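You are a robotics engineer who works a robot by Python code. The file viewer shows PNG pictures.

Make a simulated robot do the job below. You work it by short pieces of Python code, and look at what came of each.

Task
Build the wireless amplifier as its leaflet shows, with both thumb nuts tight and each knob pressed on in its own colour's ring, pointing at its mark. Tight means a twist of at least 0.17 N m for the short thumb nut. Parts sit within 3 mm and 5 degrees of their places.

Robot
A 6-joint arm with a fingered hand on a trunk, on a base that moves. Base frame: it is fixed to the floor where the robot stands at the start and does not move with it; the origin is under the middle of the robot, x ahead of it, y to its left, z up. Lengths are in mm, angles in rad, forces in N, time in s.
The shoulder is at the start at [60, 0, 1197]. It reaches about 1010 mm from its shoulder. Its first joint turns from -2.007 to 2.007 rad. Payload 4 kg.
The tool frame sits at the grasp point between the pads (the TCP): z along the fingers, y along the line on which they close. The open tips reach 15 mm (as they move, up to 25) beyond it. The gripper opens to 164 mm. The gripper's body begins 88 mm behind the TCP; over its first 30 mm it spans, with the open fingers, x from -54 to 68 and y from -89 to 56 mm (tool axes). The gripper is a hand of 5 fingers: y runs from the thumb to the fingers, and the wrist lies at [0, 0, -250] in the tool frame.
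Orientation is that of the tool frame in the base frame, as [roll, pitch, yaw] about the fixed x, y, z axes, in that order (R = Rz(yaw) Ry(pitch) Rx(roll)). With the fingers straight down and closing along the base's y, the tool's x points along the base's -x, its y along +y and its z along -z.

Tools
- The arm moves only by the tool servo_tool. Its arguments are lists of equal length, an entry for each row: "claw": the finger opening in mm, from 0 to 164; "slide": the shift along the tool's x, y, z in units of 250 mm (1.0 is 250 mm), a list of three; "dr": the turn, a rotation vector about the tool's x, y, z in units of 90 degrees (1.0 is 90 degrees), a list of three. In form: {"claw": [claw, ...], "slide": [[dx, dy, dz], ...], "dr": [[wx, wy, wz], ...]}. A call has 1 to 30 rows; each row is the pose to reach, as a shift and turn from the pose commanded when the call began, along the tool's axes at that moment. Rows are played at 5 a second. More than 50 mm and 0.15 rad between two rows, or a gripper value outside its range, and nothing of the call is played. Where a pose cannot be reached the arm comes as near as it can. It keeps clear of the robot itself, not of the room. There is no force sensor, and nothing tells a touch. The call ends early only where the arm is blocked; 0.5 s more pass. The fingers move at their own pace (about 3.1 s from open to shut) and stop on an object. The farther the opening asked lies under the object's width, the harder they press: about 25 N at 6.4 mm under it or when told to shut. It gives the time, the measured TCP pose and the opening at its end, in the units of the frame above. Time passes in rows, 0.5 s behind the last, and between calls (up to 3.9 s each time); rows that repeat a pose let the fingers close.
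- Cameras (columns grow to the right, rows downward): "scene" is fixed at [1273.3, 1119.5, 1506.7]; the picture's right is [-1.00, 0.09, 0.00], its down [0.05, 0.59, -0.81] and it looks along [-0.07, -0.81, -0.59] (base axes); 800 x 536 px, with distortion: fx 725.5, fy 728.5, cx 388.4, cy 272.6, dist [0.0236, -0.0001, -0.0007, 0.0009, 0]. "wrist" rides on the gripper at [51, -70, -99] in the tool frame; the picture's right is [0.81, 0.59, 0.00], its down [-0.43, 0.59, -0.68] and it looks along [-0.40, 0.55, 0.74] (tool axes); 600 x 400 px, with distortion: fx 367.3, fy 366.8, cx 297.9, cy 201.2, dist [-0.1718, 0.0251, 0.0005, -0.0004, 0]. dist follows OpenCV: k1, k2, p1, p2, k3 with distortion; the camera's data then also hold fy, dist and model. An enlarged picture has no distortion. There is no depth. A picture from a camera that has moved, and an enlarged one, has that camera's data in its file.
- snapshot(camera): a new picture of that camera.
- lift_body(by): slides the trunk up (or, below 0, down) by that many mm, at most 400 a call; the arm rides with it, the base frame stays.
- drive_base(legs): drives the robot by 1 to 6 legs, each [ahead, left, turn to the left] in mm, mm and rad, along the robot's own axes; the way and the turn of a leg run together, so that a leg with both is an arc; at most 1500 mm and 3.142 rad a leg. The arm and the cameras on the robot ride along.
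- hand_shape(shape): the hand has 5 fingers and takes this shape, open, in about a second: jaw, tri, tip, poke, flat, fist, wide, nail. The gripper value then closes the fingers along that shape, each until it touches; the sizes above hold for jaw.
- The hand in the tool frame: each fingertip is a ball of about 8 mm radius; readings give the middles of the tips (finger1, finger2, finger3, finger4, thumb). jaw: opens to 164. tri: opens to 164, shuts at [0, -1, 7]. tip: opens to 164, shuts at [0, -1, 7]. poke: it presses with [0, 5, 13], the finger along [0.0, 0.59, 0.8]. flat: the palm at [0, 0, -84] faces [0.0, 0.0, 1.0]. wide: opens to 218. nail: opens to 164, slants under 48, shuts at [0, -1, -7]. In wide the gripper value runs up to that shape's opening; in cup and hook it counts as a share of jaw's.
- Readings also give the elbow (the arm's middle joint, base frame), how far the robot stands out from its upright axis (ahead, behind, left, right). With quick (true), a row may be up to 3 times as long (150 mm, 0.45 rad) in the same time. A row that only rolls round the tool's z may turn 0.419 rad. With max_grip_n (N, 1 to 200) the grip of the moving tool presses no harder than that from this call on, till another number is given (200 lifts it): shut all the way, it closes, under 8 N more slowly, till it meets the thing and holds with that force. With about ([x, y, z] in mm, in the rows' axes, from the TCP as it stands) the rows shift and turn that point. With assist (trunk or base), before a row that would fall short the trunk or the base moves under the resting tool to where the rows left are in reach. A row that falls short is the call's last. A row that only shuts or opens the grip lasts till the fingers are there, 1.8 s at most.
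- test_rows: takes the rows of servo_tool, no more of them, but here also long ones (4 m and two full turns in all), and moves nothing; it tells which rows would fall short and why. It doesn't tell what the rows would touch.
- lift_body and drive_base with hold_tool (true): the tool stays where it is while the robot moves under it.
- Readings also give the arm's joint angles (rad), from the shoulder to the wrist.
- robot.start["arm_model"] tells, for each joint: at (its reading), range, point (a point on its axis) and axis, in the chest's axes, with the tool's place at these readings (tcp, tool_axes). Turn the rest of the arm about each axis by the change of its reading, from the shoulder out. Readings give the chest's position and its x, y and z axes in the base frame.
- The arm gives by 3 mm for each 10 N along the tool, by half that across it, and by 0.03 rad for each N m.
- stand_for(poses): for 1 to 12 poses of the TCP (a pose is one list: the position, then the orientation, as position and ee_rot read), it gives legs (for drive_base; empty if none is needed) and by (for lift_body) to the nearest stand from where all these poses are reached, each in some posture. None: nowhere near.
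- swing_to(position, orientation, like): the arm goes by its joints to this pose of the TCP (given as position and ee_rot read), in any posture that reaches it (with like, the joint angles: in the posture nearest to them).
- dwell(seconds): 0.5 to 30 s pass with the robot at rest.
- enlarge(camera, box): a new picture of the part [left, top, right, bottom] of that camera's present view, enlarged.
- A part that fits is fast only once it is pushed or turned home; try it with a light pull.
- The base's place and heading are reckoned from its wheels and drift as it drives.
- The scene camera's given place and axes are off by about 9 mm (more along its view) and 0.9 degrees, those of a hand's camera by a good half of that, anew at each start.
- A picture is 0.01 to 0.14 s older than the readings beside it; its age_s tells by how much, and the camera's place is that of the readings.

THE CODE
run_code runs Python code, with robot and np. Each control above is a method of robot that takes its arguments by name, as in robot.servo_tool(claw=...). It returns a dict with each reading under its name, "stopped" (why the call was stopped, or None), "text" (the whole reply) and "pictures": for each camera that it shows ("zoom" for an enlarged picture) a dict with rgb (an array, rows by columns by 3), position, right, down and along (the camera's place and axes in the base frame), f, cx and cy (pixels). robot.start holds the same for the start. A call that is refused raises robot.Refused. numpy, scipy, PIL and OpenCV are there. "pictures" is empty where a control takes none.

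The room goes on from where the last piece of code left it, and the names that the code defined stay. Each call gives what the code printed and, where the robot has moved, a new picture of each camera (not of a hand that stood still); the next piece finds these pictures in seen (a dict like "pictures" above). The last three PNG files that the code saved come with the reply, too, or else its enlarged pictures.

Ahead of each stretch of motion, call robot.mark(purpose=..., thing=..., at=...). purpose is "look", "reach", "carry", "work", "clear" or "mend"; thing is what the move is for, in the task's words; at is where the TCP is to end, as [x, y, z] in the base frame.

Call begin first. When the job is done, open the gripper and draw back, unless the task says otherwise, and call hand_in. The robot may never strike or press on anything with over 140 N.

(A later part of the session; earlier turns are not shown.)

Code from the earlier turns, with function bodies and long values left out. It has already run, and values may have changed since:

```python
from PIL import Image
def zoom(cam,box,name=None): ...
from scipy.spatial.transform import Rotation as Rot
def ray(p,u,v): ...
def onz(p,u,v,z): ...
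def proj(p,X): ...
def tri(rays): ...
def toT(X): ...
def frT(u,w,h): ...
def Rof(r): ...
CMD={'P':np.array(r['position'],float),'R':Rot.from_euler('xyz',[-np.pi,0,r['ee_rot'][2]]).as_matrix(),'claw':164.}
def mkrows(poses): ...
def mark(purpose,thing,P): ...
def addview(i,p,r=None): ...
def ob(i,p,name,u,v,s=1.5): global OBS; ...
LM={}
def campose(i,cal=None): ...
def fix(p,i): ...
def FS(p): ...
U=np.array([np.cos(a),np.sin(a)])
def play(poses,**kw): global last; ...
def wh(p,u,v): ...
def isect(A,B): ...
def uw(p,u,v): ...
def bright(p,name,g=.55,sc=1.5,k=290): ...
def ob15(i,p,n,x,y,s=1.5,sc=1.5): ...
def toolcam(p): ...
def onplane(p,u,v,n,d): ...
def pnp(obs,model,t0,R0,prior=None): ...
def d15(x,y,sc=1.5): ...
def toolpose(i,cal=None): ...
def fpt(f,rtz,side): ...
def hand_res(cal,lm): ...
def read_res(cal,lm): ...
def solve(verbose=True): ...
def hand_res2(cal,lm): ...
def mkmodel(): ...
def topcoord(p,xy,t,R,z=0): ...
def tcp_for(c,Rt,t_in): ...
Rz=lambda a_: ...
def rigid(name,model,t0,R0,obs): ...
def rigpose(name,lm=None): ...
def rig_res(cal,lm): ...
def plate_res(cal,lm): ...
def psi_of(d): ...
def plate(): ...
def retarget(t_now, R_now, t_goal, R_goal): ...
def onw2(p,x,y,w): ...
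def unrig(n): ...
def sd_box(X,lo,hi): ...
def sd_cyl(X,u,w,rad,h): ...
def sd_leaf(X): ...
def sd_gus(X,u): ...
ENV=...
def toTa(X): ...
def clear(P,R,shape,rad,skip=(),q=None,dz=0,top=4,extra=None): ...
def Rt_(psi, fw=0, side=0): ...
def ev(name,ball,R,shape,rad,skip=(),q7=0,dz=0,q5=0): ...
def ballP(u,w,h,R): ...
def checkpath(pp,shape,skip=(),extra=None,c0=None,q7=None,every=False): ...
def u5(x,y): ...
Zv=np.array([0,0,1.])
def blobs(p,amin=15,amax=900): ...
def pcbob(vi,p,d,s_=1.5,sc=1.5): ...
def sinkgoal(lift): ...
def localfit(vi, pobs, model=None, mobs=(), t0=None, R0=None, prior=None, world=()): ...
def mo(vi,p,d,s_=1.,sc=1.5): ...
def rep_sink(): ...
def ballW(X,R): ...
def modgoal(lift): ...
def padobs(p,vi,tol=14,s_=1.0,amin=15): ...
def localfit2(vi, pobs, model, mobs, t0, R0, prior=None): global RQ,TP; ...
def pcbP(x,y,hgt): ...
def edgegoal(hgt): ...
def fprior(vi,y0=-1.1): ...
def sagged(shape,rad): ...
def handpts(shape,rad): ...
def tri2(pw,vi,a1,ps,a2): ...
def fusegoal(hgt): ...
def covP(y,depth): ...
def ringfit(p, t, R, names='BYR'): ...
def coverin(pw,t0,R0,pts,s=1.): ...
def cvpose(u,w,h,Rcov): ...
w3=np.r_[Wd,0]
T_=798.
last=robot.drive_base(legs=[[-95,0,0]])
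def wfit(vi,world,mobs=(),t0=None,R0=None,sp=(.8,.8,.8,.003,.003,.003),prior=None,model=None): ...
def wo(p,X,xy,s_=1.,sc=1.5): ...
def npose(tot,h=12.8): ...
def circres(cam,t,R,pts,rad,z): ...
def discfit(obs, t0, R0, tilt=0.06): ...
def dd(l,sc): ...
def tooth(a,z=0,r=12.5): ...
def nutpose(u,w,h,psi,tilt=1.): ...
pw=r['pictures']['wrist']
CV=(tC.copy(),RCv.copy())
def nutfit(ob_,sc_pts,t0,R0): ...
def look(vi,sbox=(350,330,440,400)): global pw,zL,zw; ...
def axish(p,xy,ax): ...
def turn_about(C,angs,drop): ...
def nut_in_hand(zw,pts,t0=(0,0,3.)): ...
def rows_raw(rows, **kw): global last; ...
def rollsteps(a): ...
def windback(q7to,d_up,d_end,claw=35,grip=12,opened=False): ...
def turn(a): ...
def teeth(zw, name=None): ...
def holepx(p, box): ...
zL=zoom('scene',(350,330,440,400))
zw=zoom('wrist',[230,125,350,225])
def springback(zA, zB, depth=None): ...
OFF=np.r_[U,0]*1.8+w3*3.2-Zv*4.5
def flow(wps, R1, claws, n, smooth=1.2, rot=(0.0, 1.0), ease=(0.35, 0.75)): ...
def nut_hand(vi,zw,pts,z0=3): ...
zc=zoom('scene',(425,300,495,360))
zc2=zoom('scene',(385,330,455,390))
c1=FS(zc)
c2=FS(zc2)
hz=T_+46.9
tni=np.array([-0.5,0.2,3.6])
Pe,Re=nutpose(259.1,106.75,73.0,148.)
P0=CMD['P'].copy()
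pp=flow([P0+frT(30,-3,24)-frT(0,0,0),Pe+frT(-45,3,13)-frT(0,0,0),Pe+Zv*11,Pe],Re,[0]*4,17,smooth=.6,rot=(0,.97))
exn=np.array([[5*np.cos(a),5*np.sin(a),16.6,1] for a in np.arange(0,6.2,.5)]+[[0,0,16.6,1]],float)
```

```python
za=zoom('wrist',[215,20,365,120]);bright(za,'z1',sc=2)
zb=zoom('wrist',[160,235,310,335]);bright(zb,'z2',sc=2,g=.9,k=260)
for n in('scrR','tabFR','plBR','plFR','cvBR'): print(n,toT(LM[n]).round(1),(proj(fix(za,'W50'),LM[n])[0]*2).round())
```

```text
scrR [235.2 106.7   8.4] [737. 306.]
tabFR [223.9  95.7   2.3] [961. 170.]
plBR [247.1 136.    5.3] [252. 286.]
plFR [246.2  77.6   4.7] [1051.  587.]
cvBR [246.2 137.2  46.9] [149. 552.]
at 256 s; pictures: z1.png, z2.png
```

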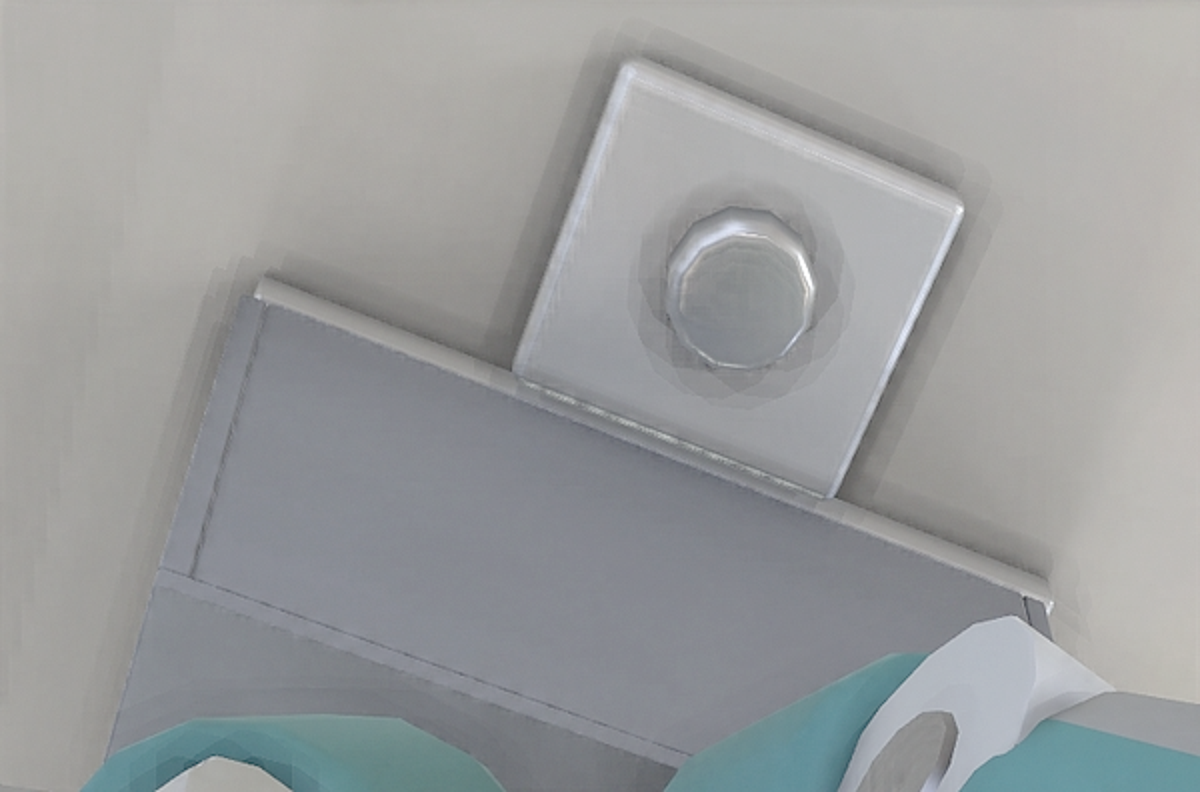

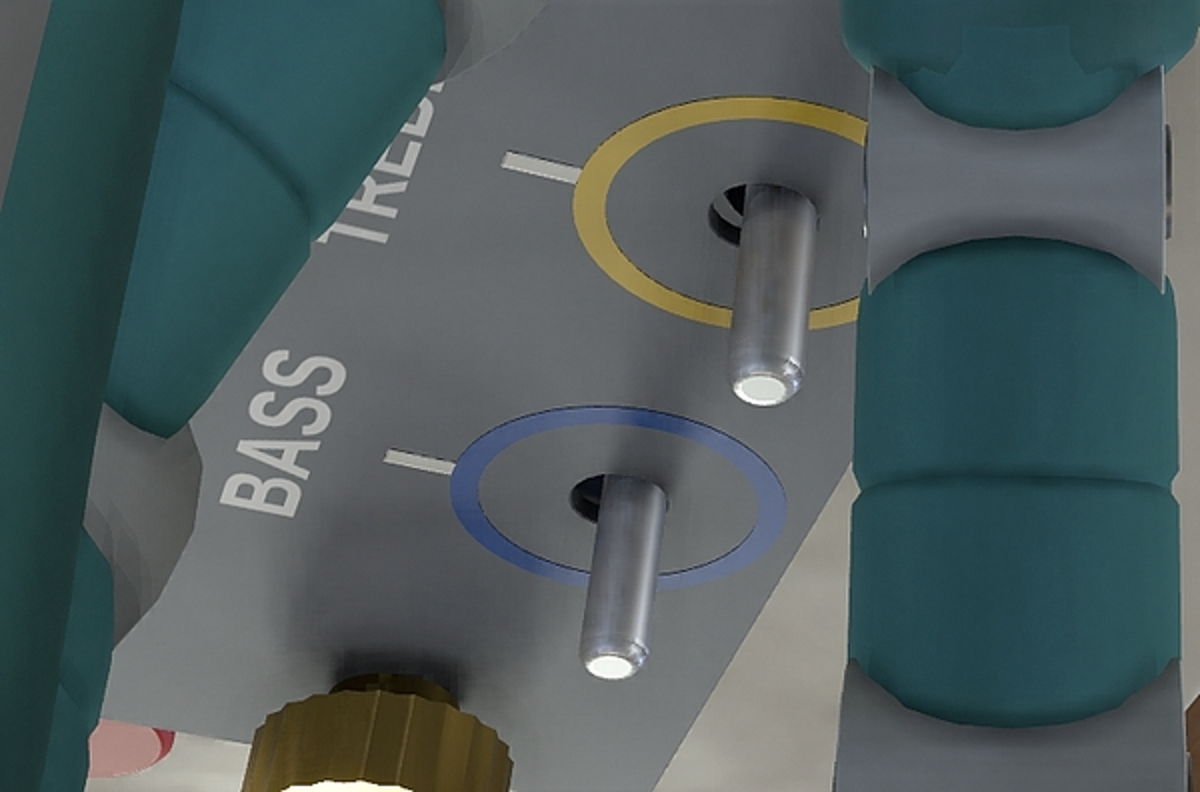

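```python
world=[wo(za,LM['cvBR'],(154,584),2,2),wo(za,LM['scrR'],(746,300),5,2),wo(za,LM['cvBR']-Zv*41.7,(243,295),2.5,2),wo(zb,LM['mYo'],(503,158),1.5,2),wo(zb,LM['mBo'],(386,456),1.5,2),wo(zb,LM['Bt'],(219,506),1.5,2),wo(zb,LM['Bb'],(294,519),1.5,2),wo(zb,LM['shY'],(763,388),2,2),wo(zb,LM['shB'],(610,667),2,2)]
wfit('W50',world,sp=(1.5,1.5,1.5,.004,.004,.005))
tw,Rw=toolpose('W50');cw=fix(zw,'W50');cs=FS(zL)
pts={'c':(577,439),(-15,0):(828,386),(195,0):(324,390),(-90,0):(572,229),(-90,9):(576,120),(-75,0):(642,236)}
NM={k:(np.zeros(3) if k=='c' else tooth(*k)) for k in pts}
tn,Rn_=nutfit([(cw,k,np.array(d15(*xy,2))) for k,xy in pts.items()],[(cs,np.array(d15(565.5,330)),1.)],tw+Rw@tni,Rw)
print('top',toT(tn),'bottom',toT(tn+Rn_[:,2]*14),'stud',toT(LM['postR']),'in hand',Rw.T@(tn-tw),np.degrees(Rot.from_matrix(Rw.T@Rn_).as_rotvec()))
print('tri',[toT(v) if i==0 else v for i,v in enumerate(tri([ray(cw,*d15(577,439,2)),ray(cs,*d15(565.5,330))]))])
print('stud base',[(proj(cw,LM['postR']-Zv*h_)[0]*2).round() for h_ in(0,9.8)],'nut axis at base',(proj(cw,tn-Zv*(toT(tn)[2]-47))[0]*2).round(),'tool',toT(tw),np.degrees(Rot.from_matrix(Rt_(148).T@Rw).as_rotvec()))
```

```text
view [-0.346 -1.09  -0.407] [-1.002  1.825 -2.713] res [ 0.1 -0.4 -0.7  3.1 -0.2 -0.6  0.6 -0.   0.   0.1  0.1 -0.8 -0.6 -0.3 -0.   0.7  0.3  0.6]
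res [ 0.6  0.6  0.6  0.2 -0.6 -0.5 -0.3 -0.1 -0.6 -1.3  0.3  0.1 -2.2  0.1]
top [259.567 107.042  72.792] bottom [259.403 107.133  58.793] stud [259.1  106.75  56.8 ] in hand [-0.476  0.153  3.107] [ 0.57   0.182 -0.536]
tri [array([259.39 , 106.936,  72.839]), [0.19, 0.19]]
stud base [array([591., 241.]), array([593., 137.])] nut axis at base [585. 142.] tool [259.094 106.917  75.901] [0.103 0.188 0.33 ]
at 256 s; pictures: none, as the robot has not moved
```

```python
tni=Rw.T@(tn-tw)
P0=CMD['P'].copy();P1=P0-np.r_[U,0]*.15-w3*.2;R1=CMD['R'].copy()
pp=[(P1-Zv*d,R1,0) for d in(.7,2,3.4,5,6.7,8.2,9.3)]
mark('carry','thumb nut',pp[-1][0]-OFF)
play(pp);print(last['fingertips'])
look('W51',(435,275,515,340))
```

```text
t 257.6 cmd [260.22  109.655  62.8  ] meas-cmd [-1.95  -2.957  6.   ] drot [0.001 0.002 0.004] width 20.7 chest z 1195.4 q7 -2.862 {}
[[16.1, -4.7, 6.3], [9.9, 13.5, 6.1], [-11.1, 14.9, 5.8], [-17.1, -5.9, 5.2], [0.1, -17.1, 5.8]]
at 258 s; pictures: scene, wrist, z1.png, z3.png
```

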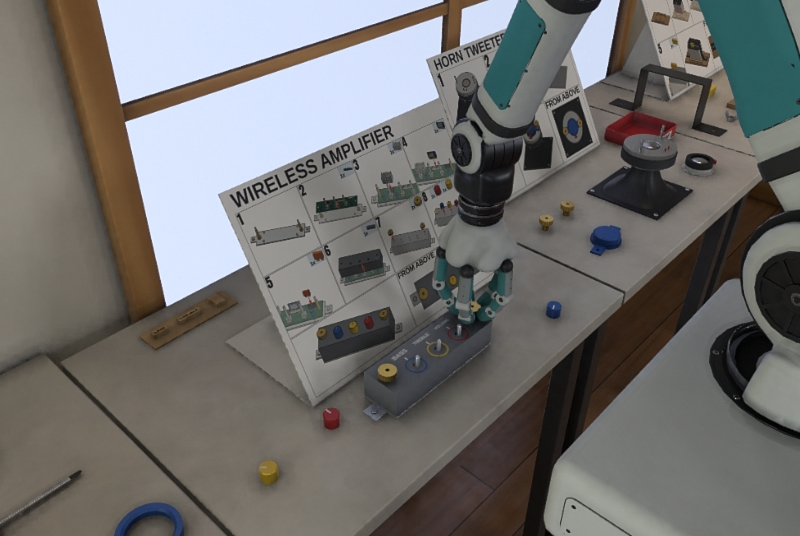

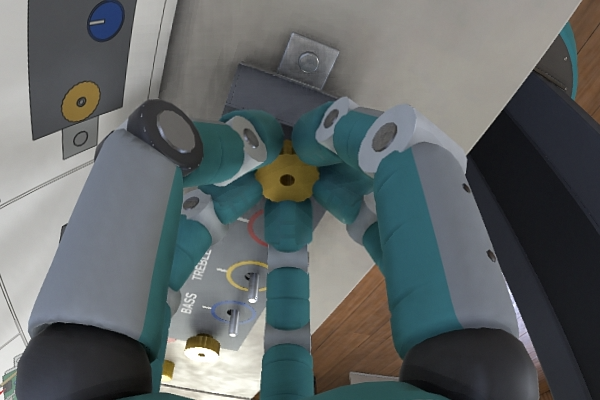

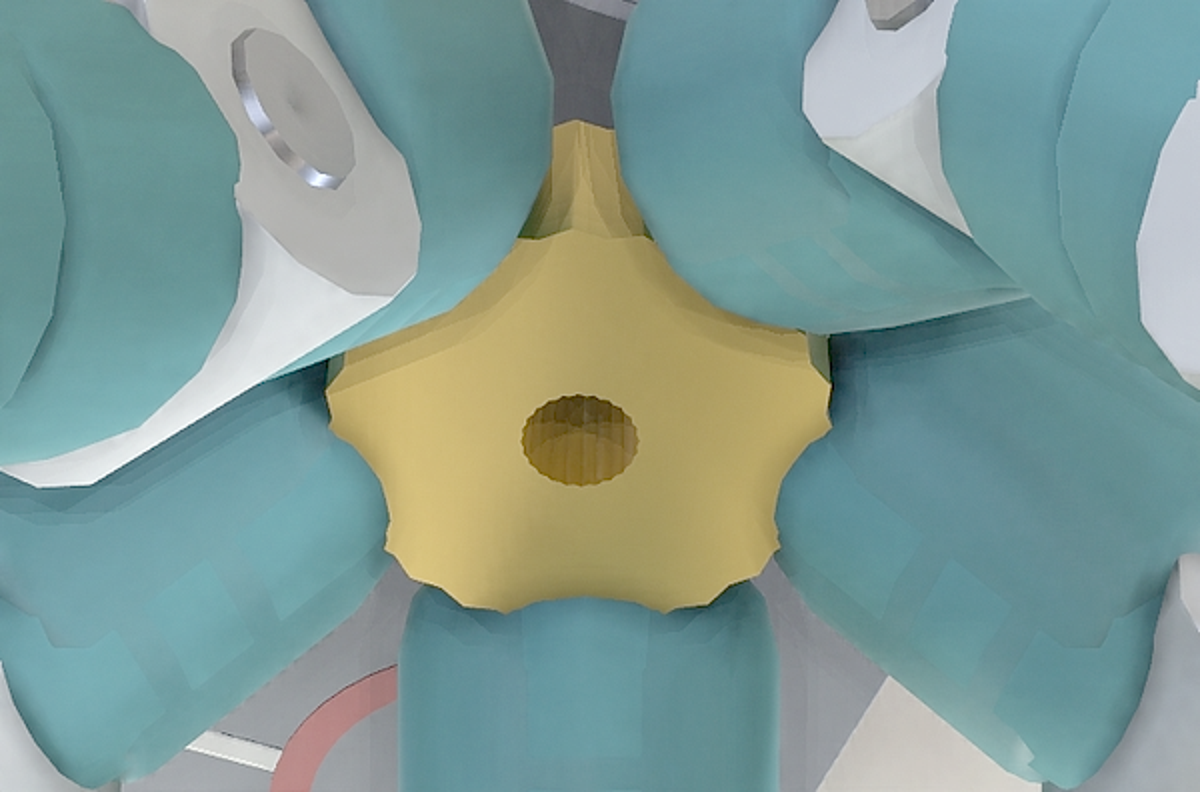

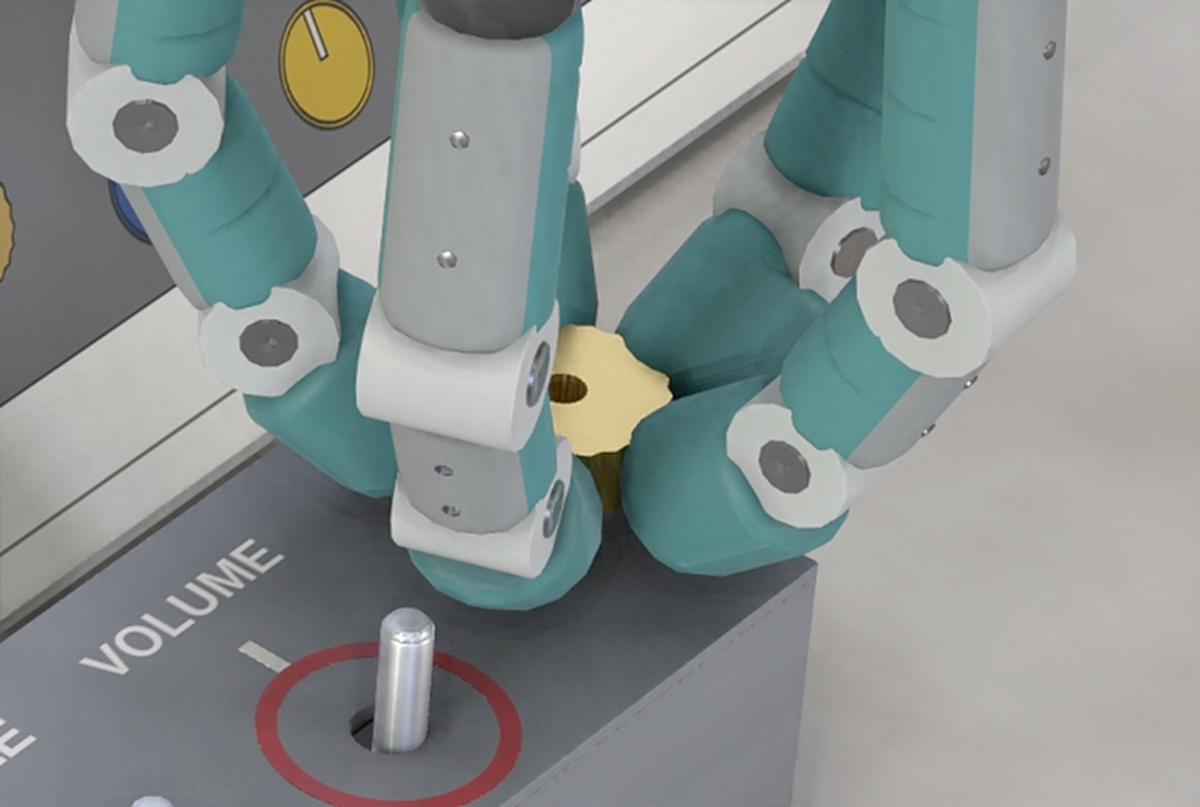

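```python
AXR=(259.1,106.75);SB=(435,275,515,340)
print(axish(zL,(566,388),AXR))
mark('work','thumb nut',CMD['P']-OFF)
dn=-Zv*.9
rows_raw([(0,dn,0.1)]+[(0,dn,0.1+x) for x in rollsteps(5.68)])
zw=zoom('wrist',[230,125,350,225]);bright(zw,'z1',sc=2)
zL=zoom('scene',SB);bright(zL,'z3',sc=1.5,g=.7)
```

```text
(np.float64(64.35), array([-4.4, -0.4]))
t 261.3 stopped None meas-cmd [-1.7 -3.8  5.7] drot [ 0.002  0.002 -0.001] w 21.0 q7 2.913 r [16.8 16.7 18.  18.1 17.1] z [6.3 6.1 5.4 5.2 5.8] ang [ 2. -0.  1.  1.  0.]
at 261 s; pictures: scene, wrist, z1.png, z3.png
```

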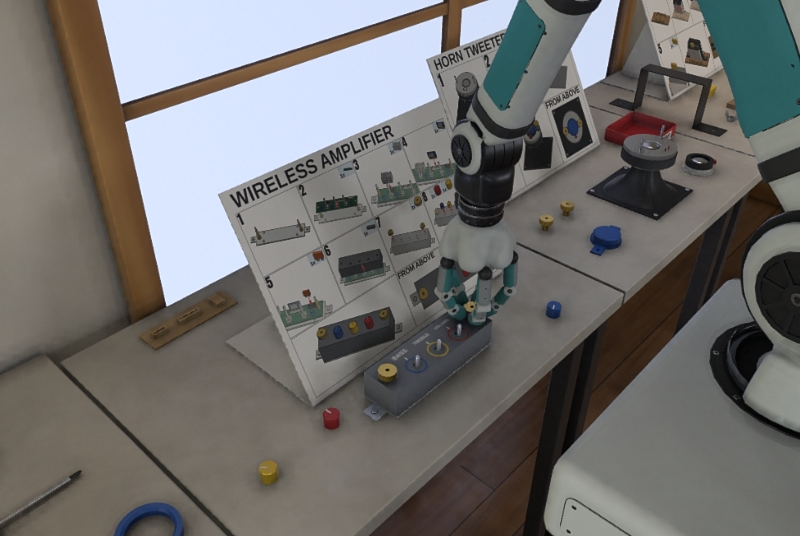

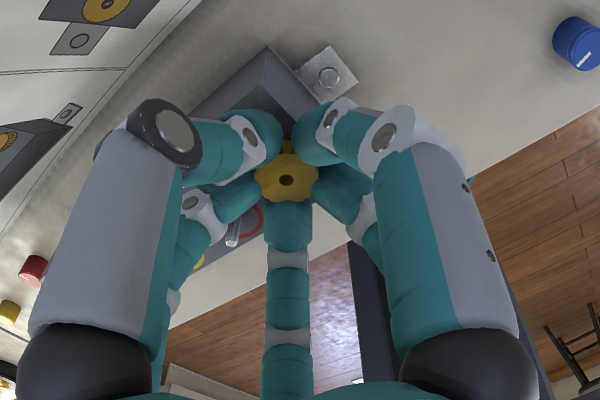

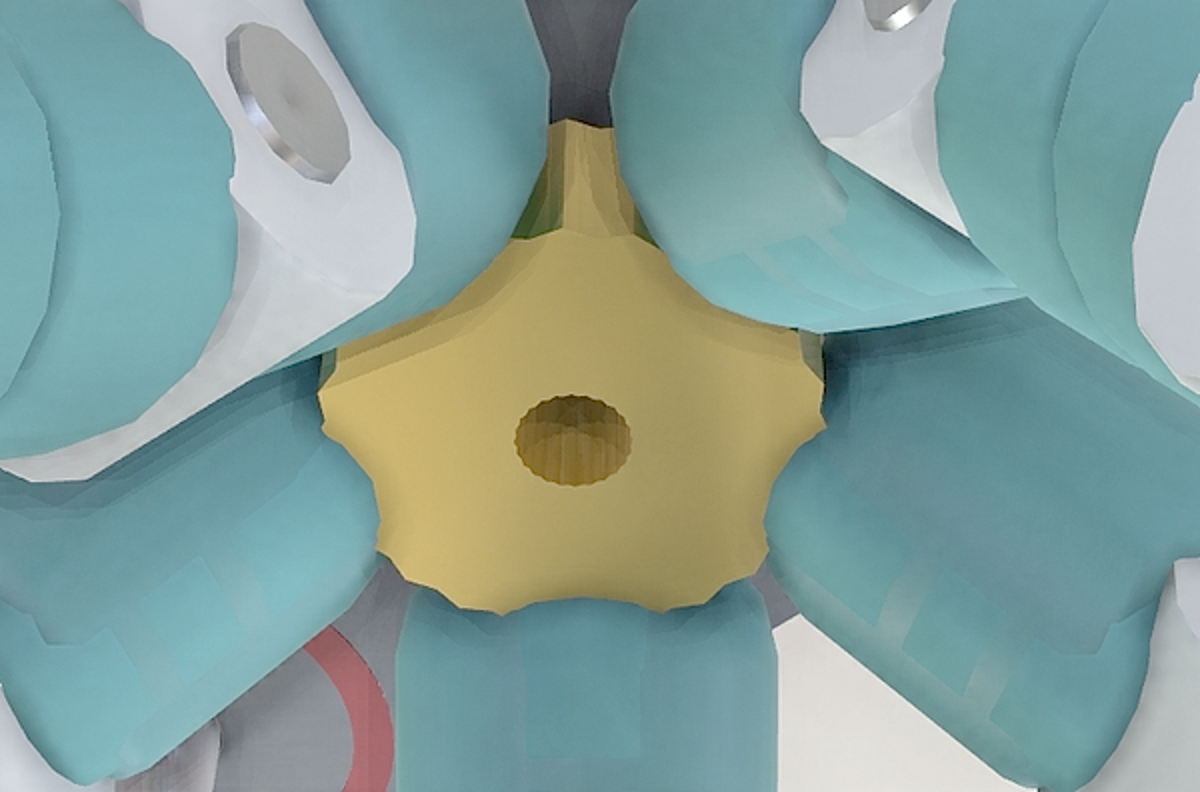

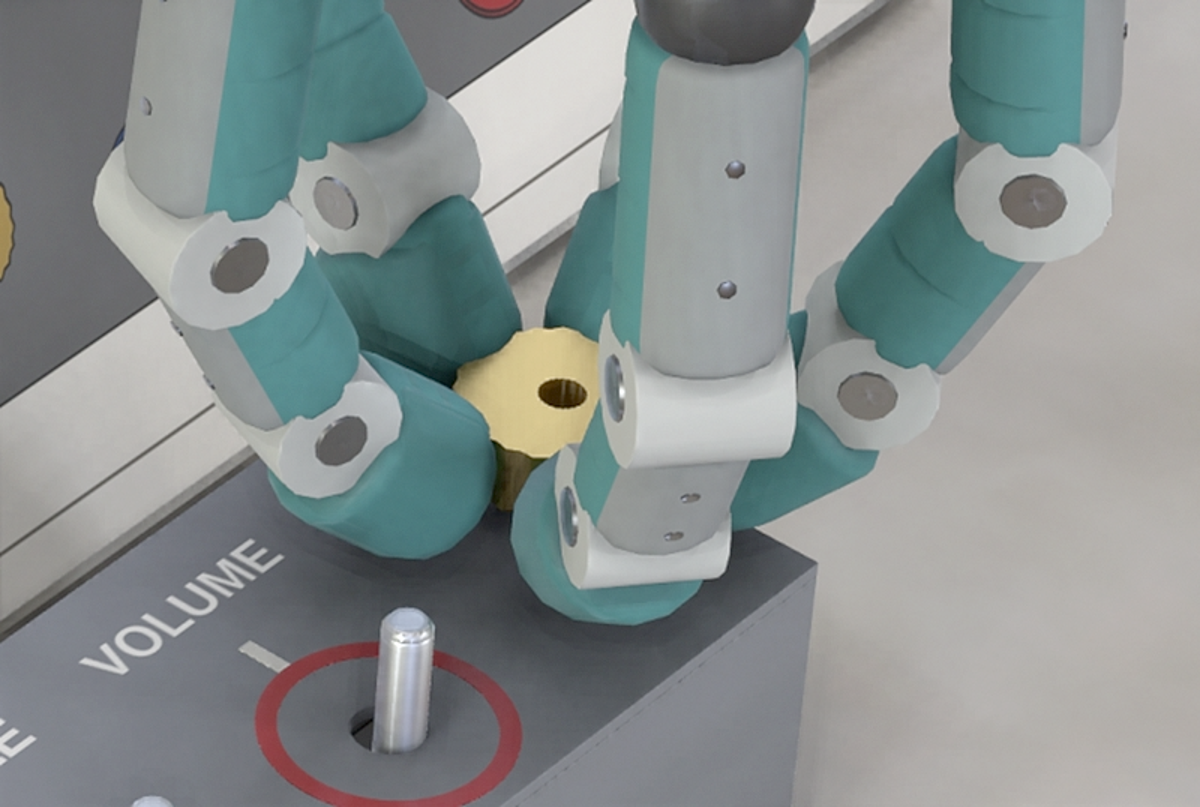

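```python
def nutH(y0):
    global zL
    zL=zoom('scene',SB);h_=holepx(zL,(530,y0-22,594,y0+22));r_=axish(zL,h_[0],AXR);print('  hole',np.round(h_[0],1),h_[1],'top',r_);return r_[0]
H=nutH(394)
for k,dz_ in enumerate((-.9,-.7,-.5)):
    if H<61.45: break
    windback(-2.46,Zv*5,Zv*dz_)
    turn(2.935-last['joint angles'][6])
    H=nutH(394+5*(k+1))
zw=zoom('wrist',[230,125,350,225]);bright(zw,'z1',sc=2);bright(zL,'z3',sc=1.5,g=.7)
```

```text
hole [562.1 393.3] 537 top (np.float64(63.53), array([-0.9, -0.1]))
t 267.7 stopped None meas-cmd [-1.7 -2.9  3.8] drot [0.003 0.    0.002] w 19.3 q7 -2.461 r [16.8 18.7 18.5 17.9 17.1] z [6.3 7.  7.3 6.5 5.8] ang [ 2. -0.  0. -1.  0.]
t 271.0 stopped None meas-cmd [-1.9 -2.5  2.8] drot [0.009 0.002 0.006] w 18.5 q7 2.936 r [16.8 18.4 18.5 17.9 16.1] z [6.3 6.4 7.3 6.5 6.1] ang [ 2. -2.  0. -1.  2.]
  hole [559. 398.] 470 top (np.float64(62.82), array([1.7, 0.2]))
t 277.4 stopped None meas-cmd [-1.2 -4.5  3.3] drot [ 0.004 -0.    -0.001] w 20.6 q7 -2.464 r [16.8 17.4 18.5 19.  17.7] z [6.3 5.6 7.3 6.2 6.5] ang [ 2. -1.  0.  1. -1.]
t 280.8 stopped None meas-cmd [-1.8 -3.8  3.3] drot [0.005 0.002 0.004] w 21.1 q7 2.941 r [16.8 16.6 17.9 17.6 17.7] z [6.3 5.6 5.8 5.8 6.5] ang [ 2. -0.  1. -0. -1.]
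  hole [561.1 402.6] 534 top (np.float64(62.17), array([-0.8, -0.1]))
t 286.8 stopped None meas-cmd [-1.1 -3.5  3.9] drot [0.006 0.001 0.005] w 21.1 q7 -2.452 r [17.8 19.1 19.3 19.2 17.7] z [7.3 6.5 6.  6.  6.5] ang [-0. -1.  1.  1. -1.]
t 290.3 stopped None meas-cmd [-1.5 -2.9  5. ] drot [0.005 0.    0.005] w 20.0 q7 2.925 r [17.4 18.5 18.4 17.7 17.2] z [6.1 5.2 6.2 5.2 6.1] ang [-2. -4. -5. -1.  1.]
  hole [561.  407.4] 531 top (np.float64(61.48), array([-1.1, -0.1]))
at 290 s; pictures: scene, wrist, z1.png, z3.png
```

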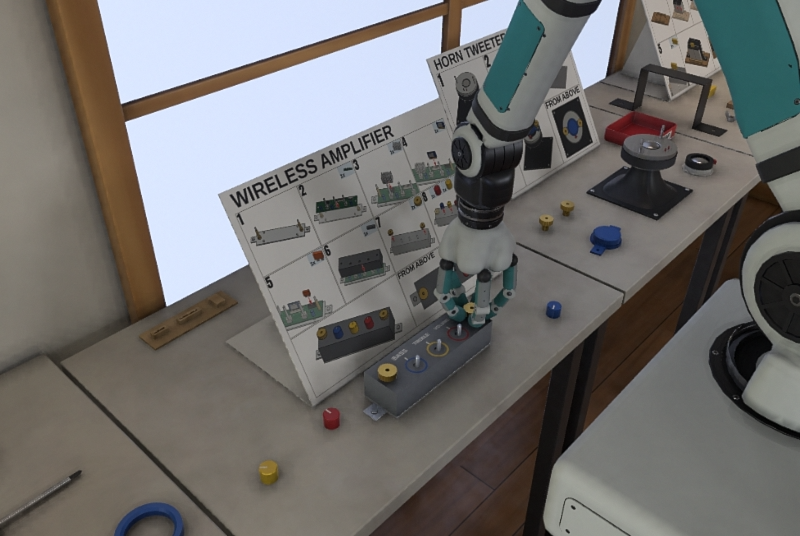

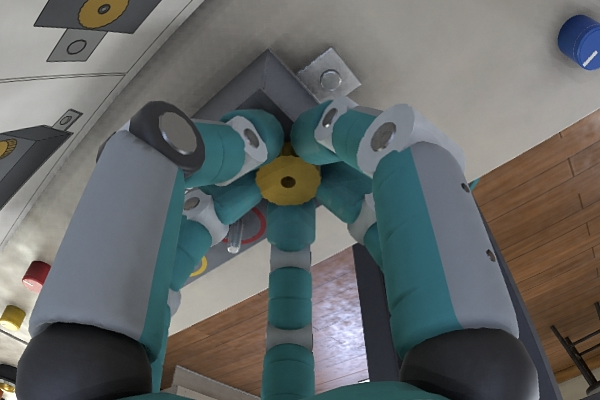

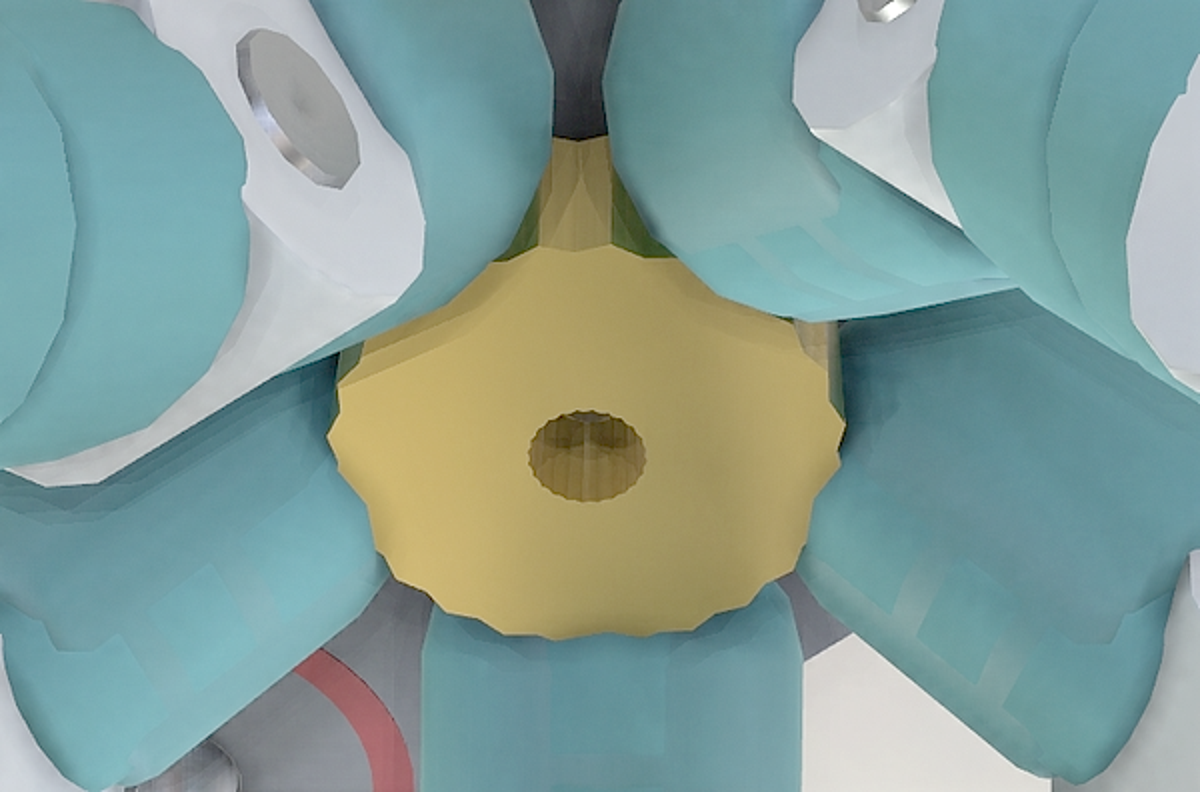

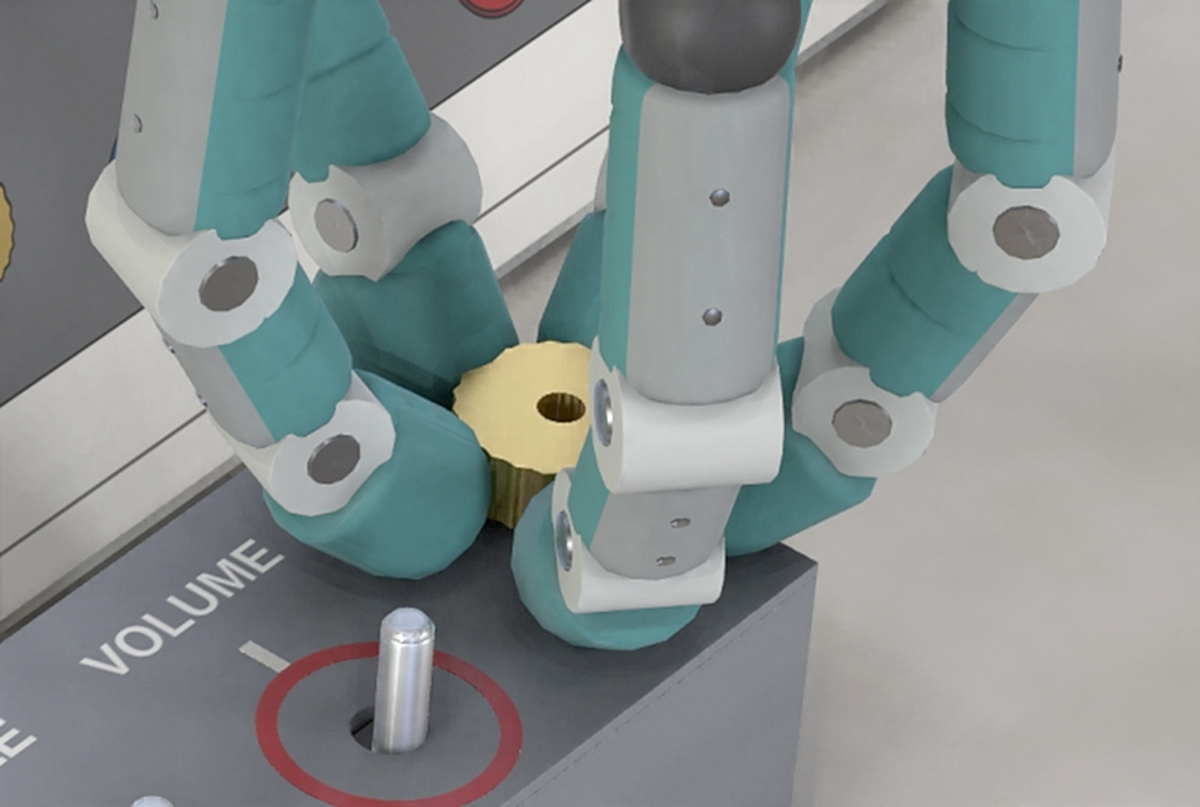

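```python
windback(-2.50,Zv*5,Zv*.1)
zwa=zoom('wrist',[230,125,350,225]);bright(zwa,'z1',sc=2)
turn(4.95)
zw=zoom('wrist',[230,125,350,225]);bright(zw,'z2',sc=2)
zL=zoom('scene',SB);bright(zL,'z3',sc=1.5,g=.7)
```

```text
t 296.4 stopped None meas-cmd [-1.5 -4.2  4.9] drot [ 0.004  0.002 -0.   ] w 18.0 q7 -2.501 r [16.8 17.2 18.3 18.6 16.4] z [5.9 6.9 6.7 7.9 7. ] ang [ 1.  2. -1.  1.  1.]
t 299.6 stopped None meas-cmd [-2.  -3.9  2.8] drot [0.004 0.006 0.002] w 19.0 q7 2.447 r [16.5 16.4 16.9 18.1 16.4] z [6.  5.9 6.2 6.7 7. ] ang [ -5. -12. -10.  -8.   1.]
at 300 s; pictures: scene, wrist, z1.png, z2.png, z3.png
```

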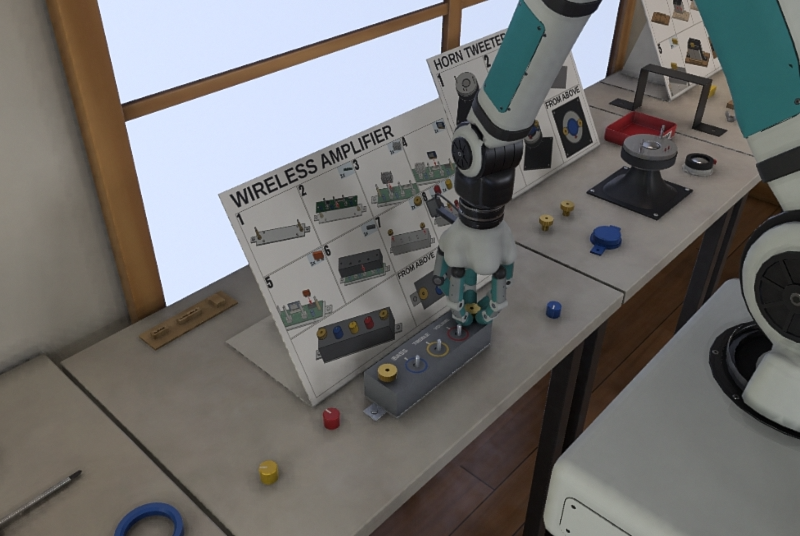

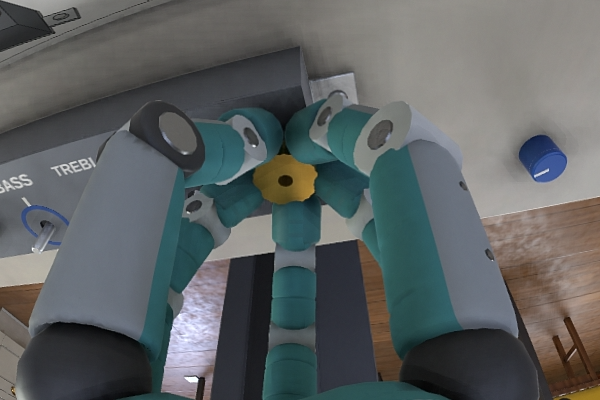

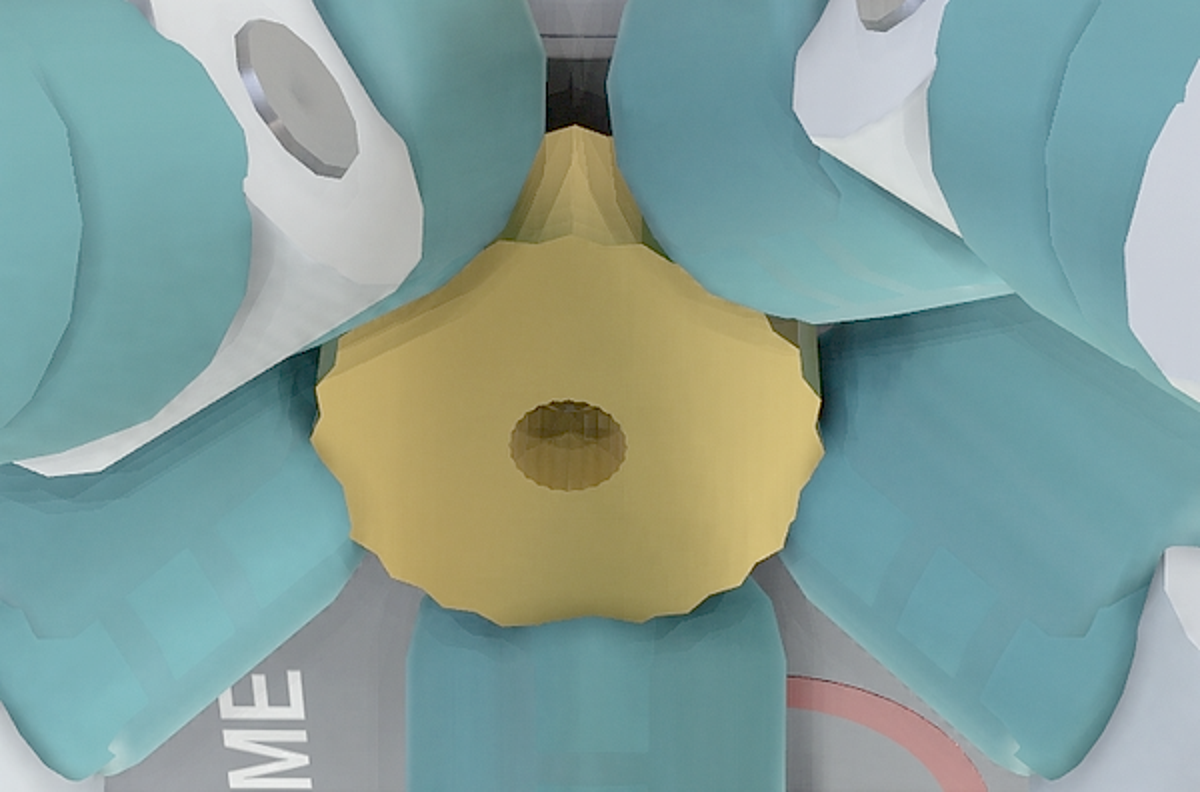

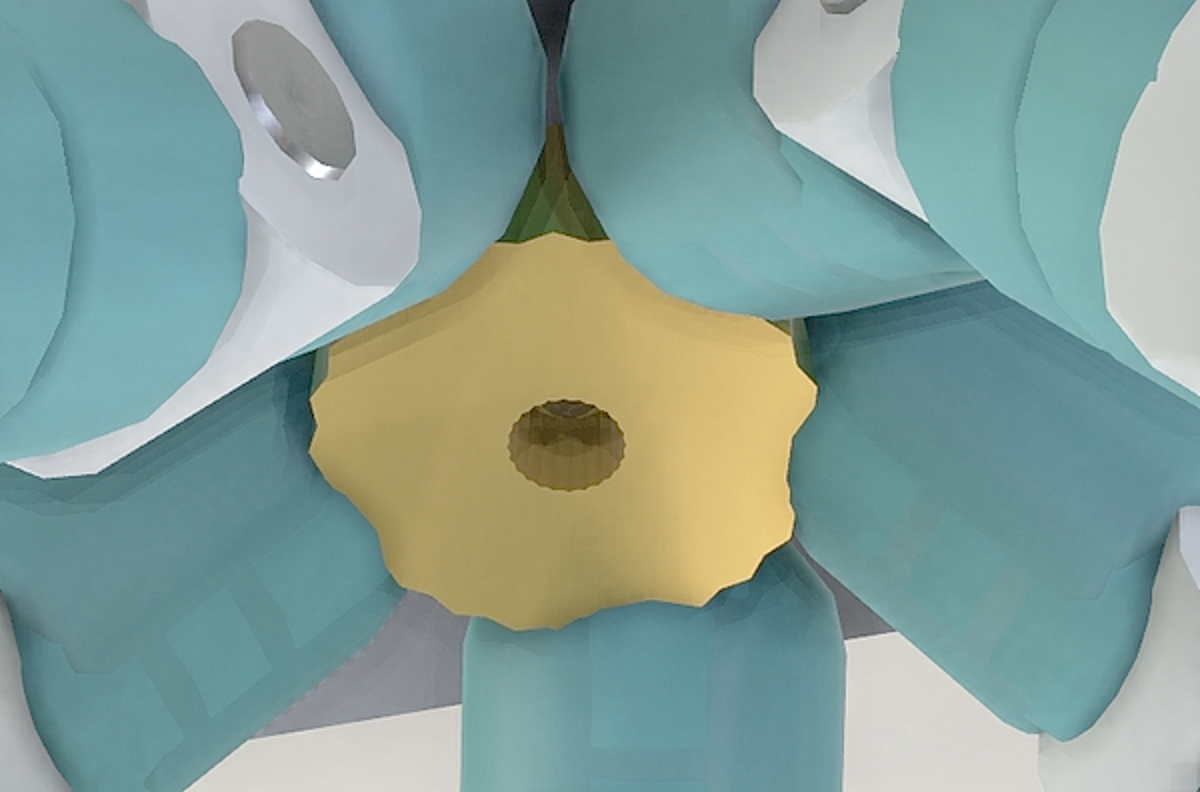

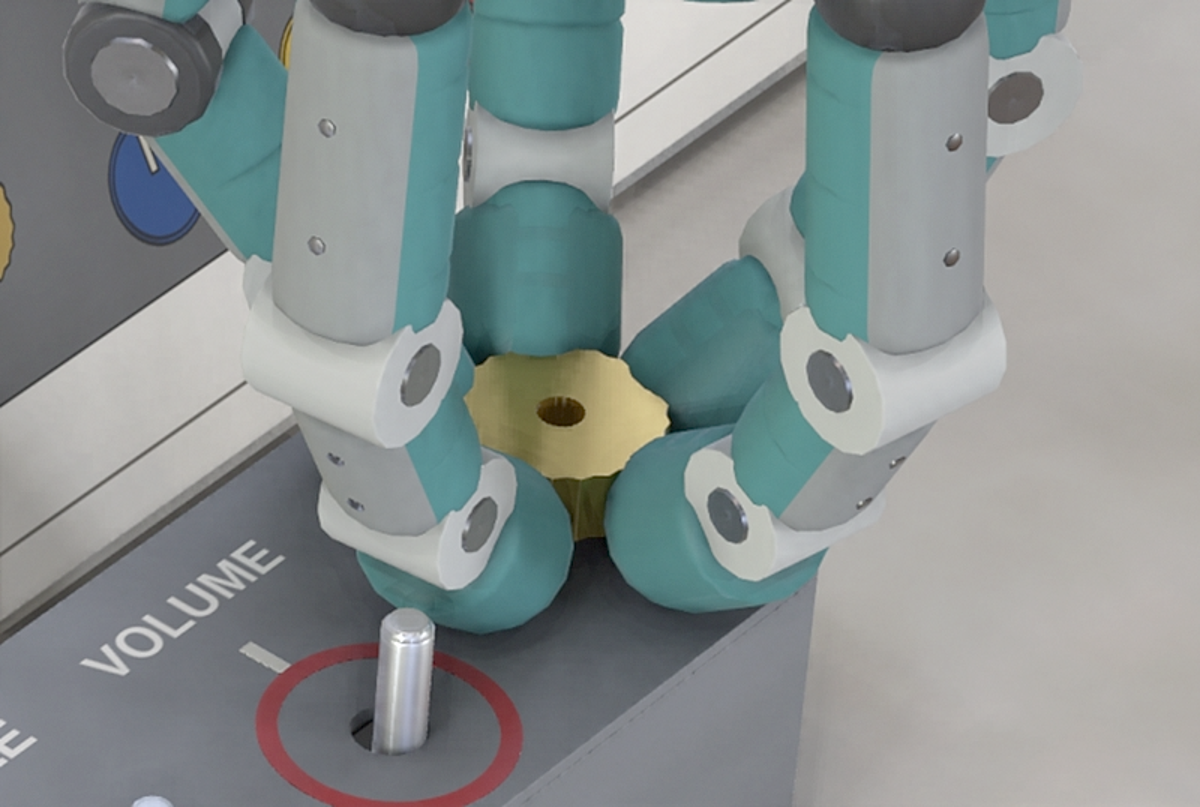

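```python
H=nutH(411)
rows_raw([(0,Zv*.2,0.02),(0,Zv*.3,0.09),(0,Zv*.3,0.18),(0,Zv*.3,0.26)],max_grip_n=25)
zw=zoom('wrist',[230,125,350,225]);bright(zw,'z2',sc=2)
zL=zoom('scene',SB);bright(zL,'z3',sc=1.5,g=.7)
```

```text
hole [553.1 409.1] 830 top (np.float64(61.13), array([6.6, 0.6]))
t 300.9 stopped None meas-cmd [-2.1 -3.7  3.7] drot [ 0.004 -0.002 -0.007] w 18.9 q7 2.686 r [14.9 15.4 17.4 18.4 17. ] z [5.1 6.8 5.7 7.2 6.3] ang [-7. -8. -6. -3.  1.]
at 301 s; pictures: scene, wrist, z2.png, z3.png
```

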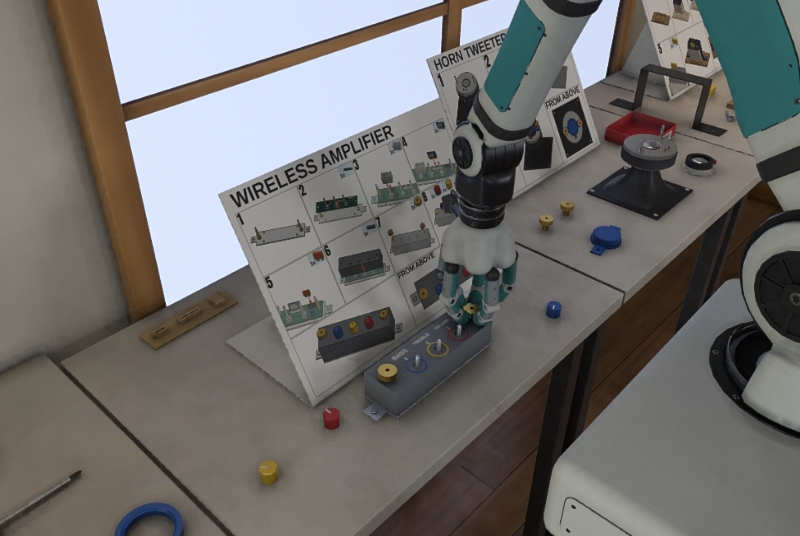

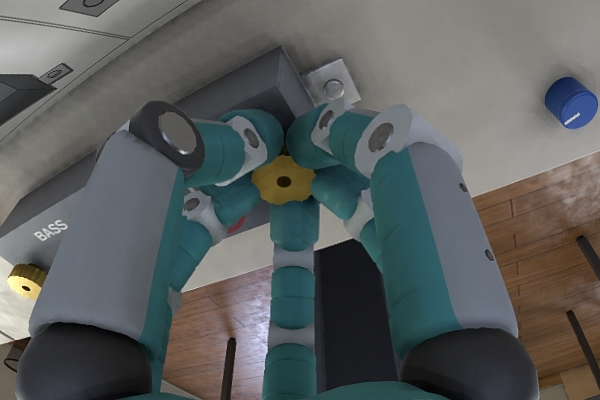

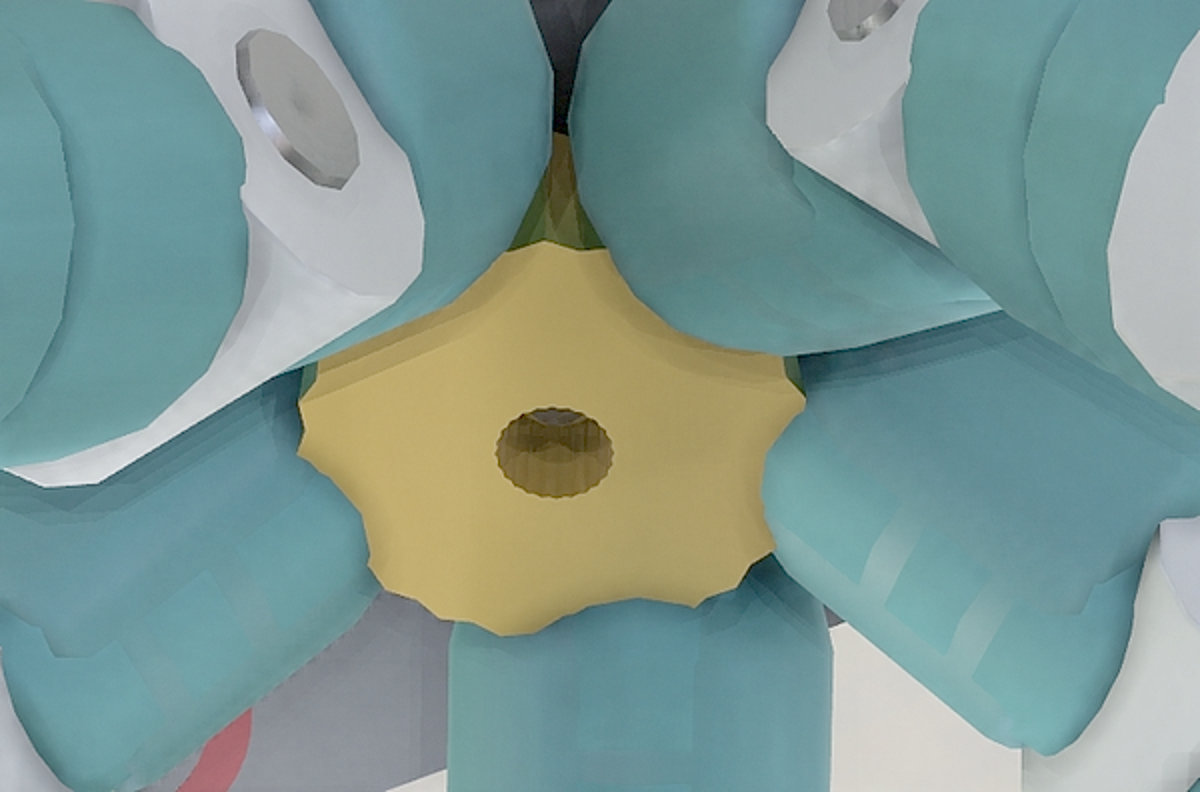

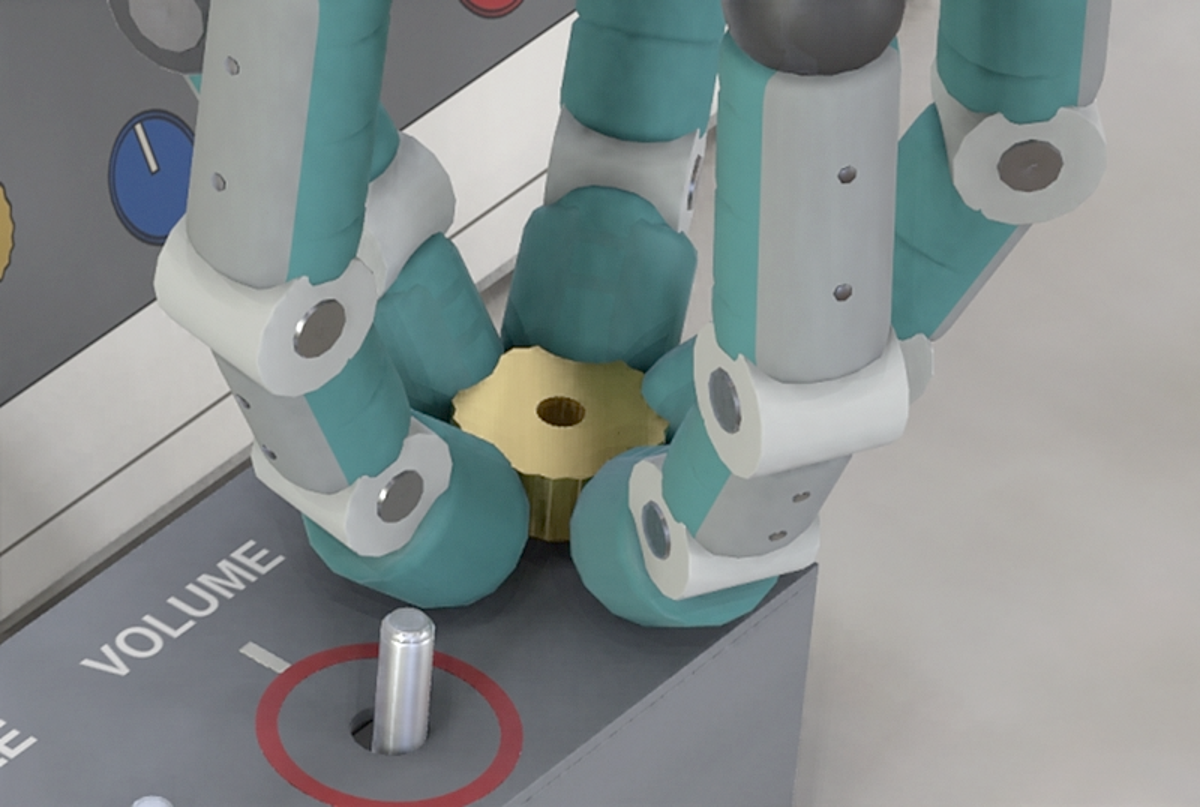

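```python
BX=([0,0,150,100],[200,20,380,110],[520,50,600,150],[0,200,90,310])
zA=[zoom('wrist',b) for b in BX];rA=last;zsA=zoom('scene',(459,298,483,318))
mark('clear','thumb nut',CMD['P']-OFF)
rows_raw([(35,np.zeros(3),0)])
zB=[zoom('wrist',b) for b in BX];zsB=zoom('scene',(459,298,483,318))
print('reading',Rot.from_matrix(Rof(rA).T@Rof(last)).as_rotvec(),np.array(last['position'])-np.array(rA['position']))
springback(zA,zB)
I=np.hstack([p['rgb'][130:420,230:560] for p in(zsA,zsB)]);I=np.clip((I/255.)**.7*290,0,255).astype(np.uint8);Image.fromarray(I).resize((1320,580),Image.BICUBIC).save('cmp.png')
r=robot.snapshot(camera='wrist');pw=r['pictures']['wrist'];addview('W52',pw,last)
zk=zoom('scene',(535,295,571,321));bright(zk,'z1',sc=1.5,g=.7)
zkw=zoom('wrist',(535,70,600,135));bright(zkw,'z2',sc=1.5)
```

```text
t 302.1 stopped None meas-cmd [-2.  -3.9  5. ] drot [ 0.002 -0.    -0.003] w 37.2 q7 2.698 r [24.7 25.5 26.3 26.1 25.1] z [5.5 7.7 5.5 5.7 5.9] ang [-2. -1. -0. -4. -0.]
reading [-0.002  0.002  0.004] [-0.1  0.3  1.3]
148 turn [-0.004  0.001  0.005] +- [0. 0. 0.] shift [-0.68  0.43 -1.15] median res 2.39 twist N m 0.17
at 302 s; pictures: scene, wrist, cmp.png, z1.png, z2.png
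```

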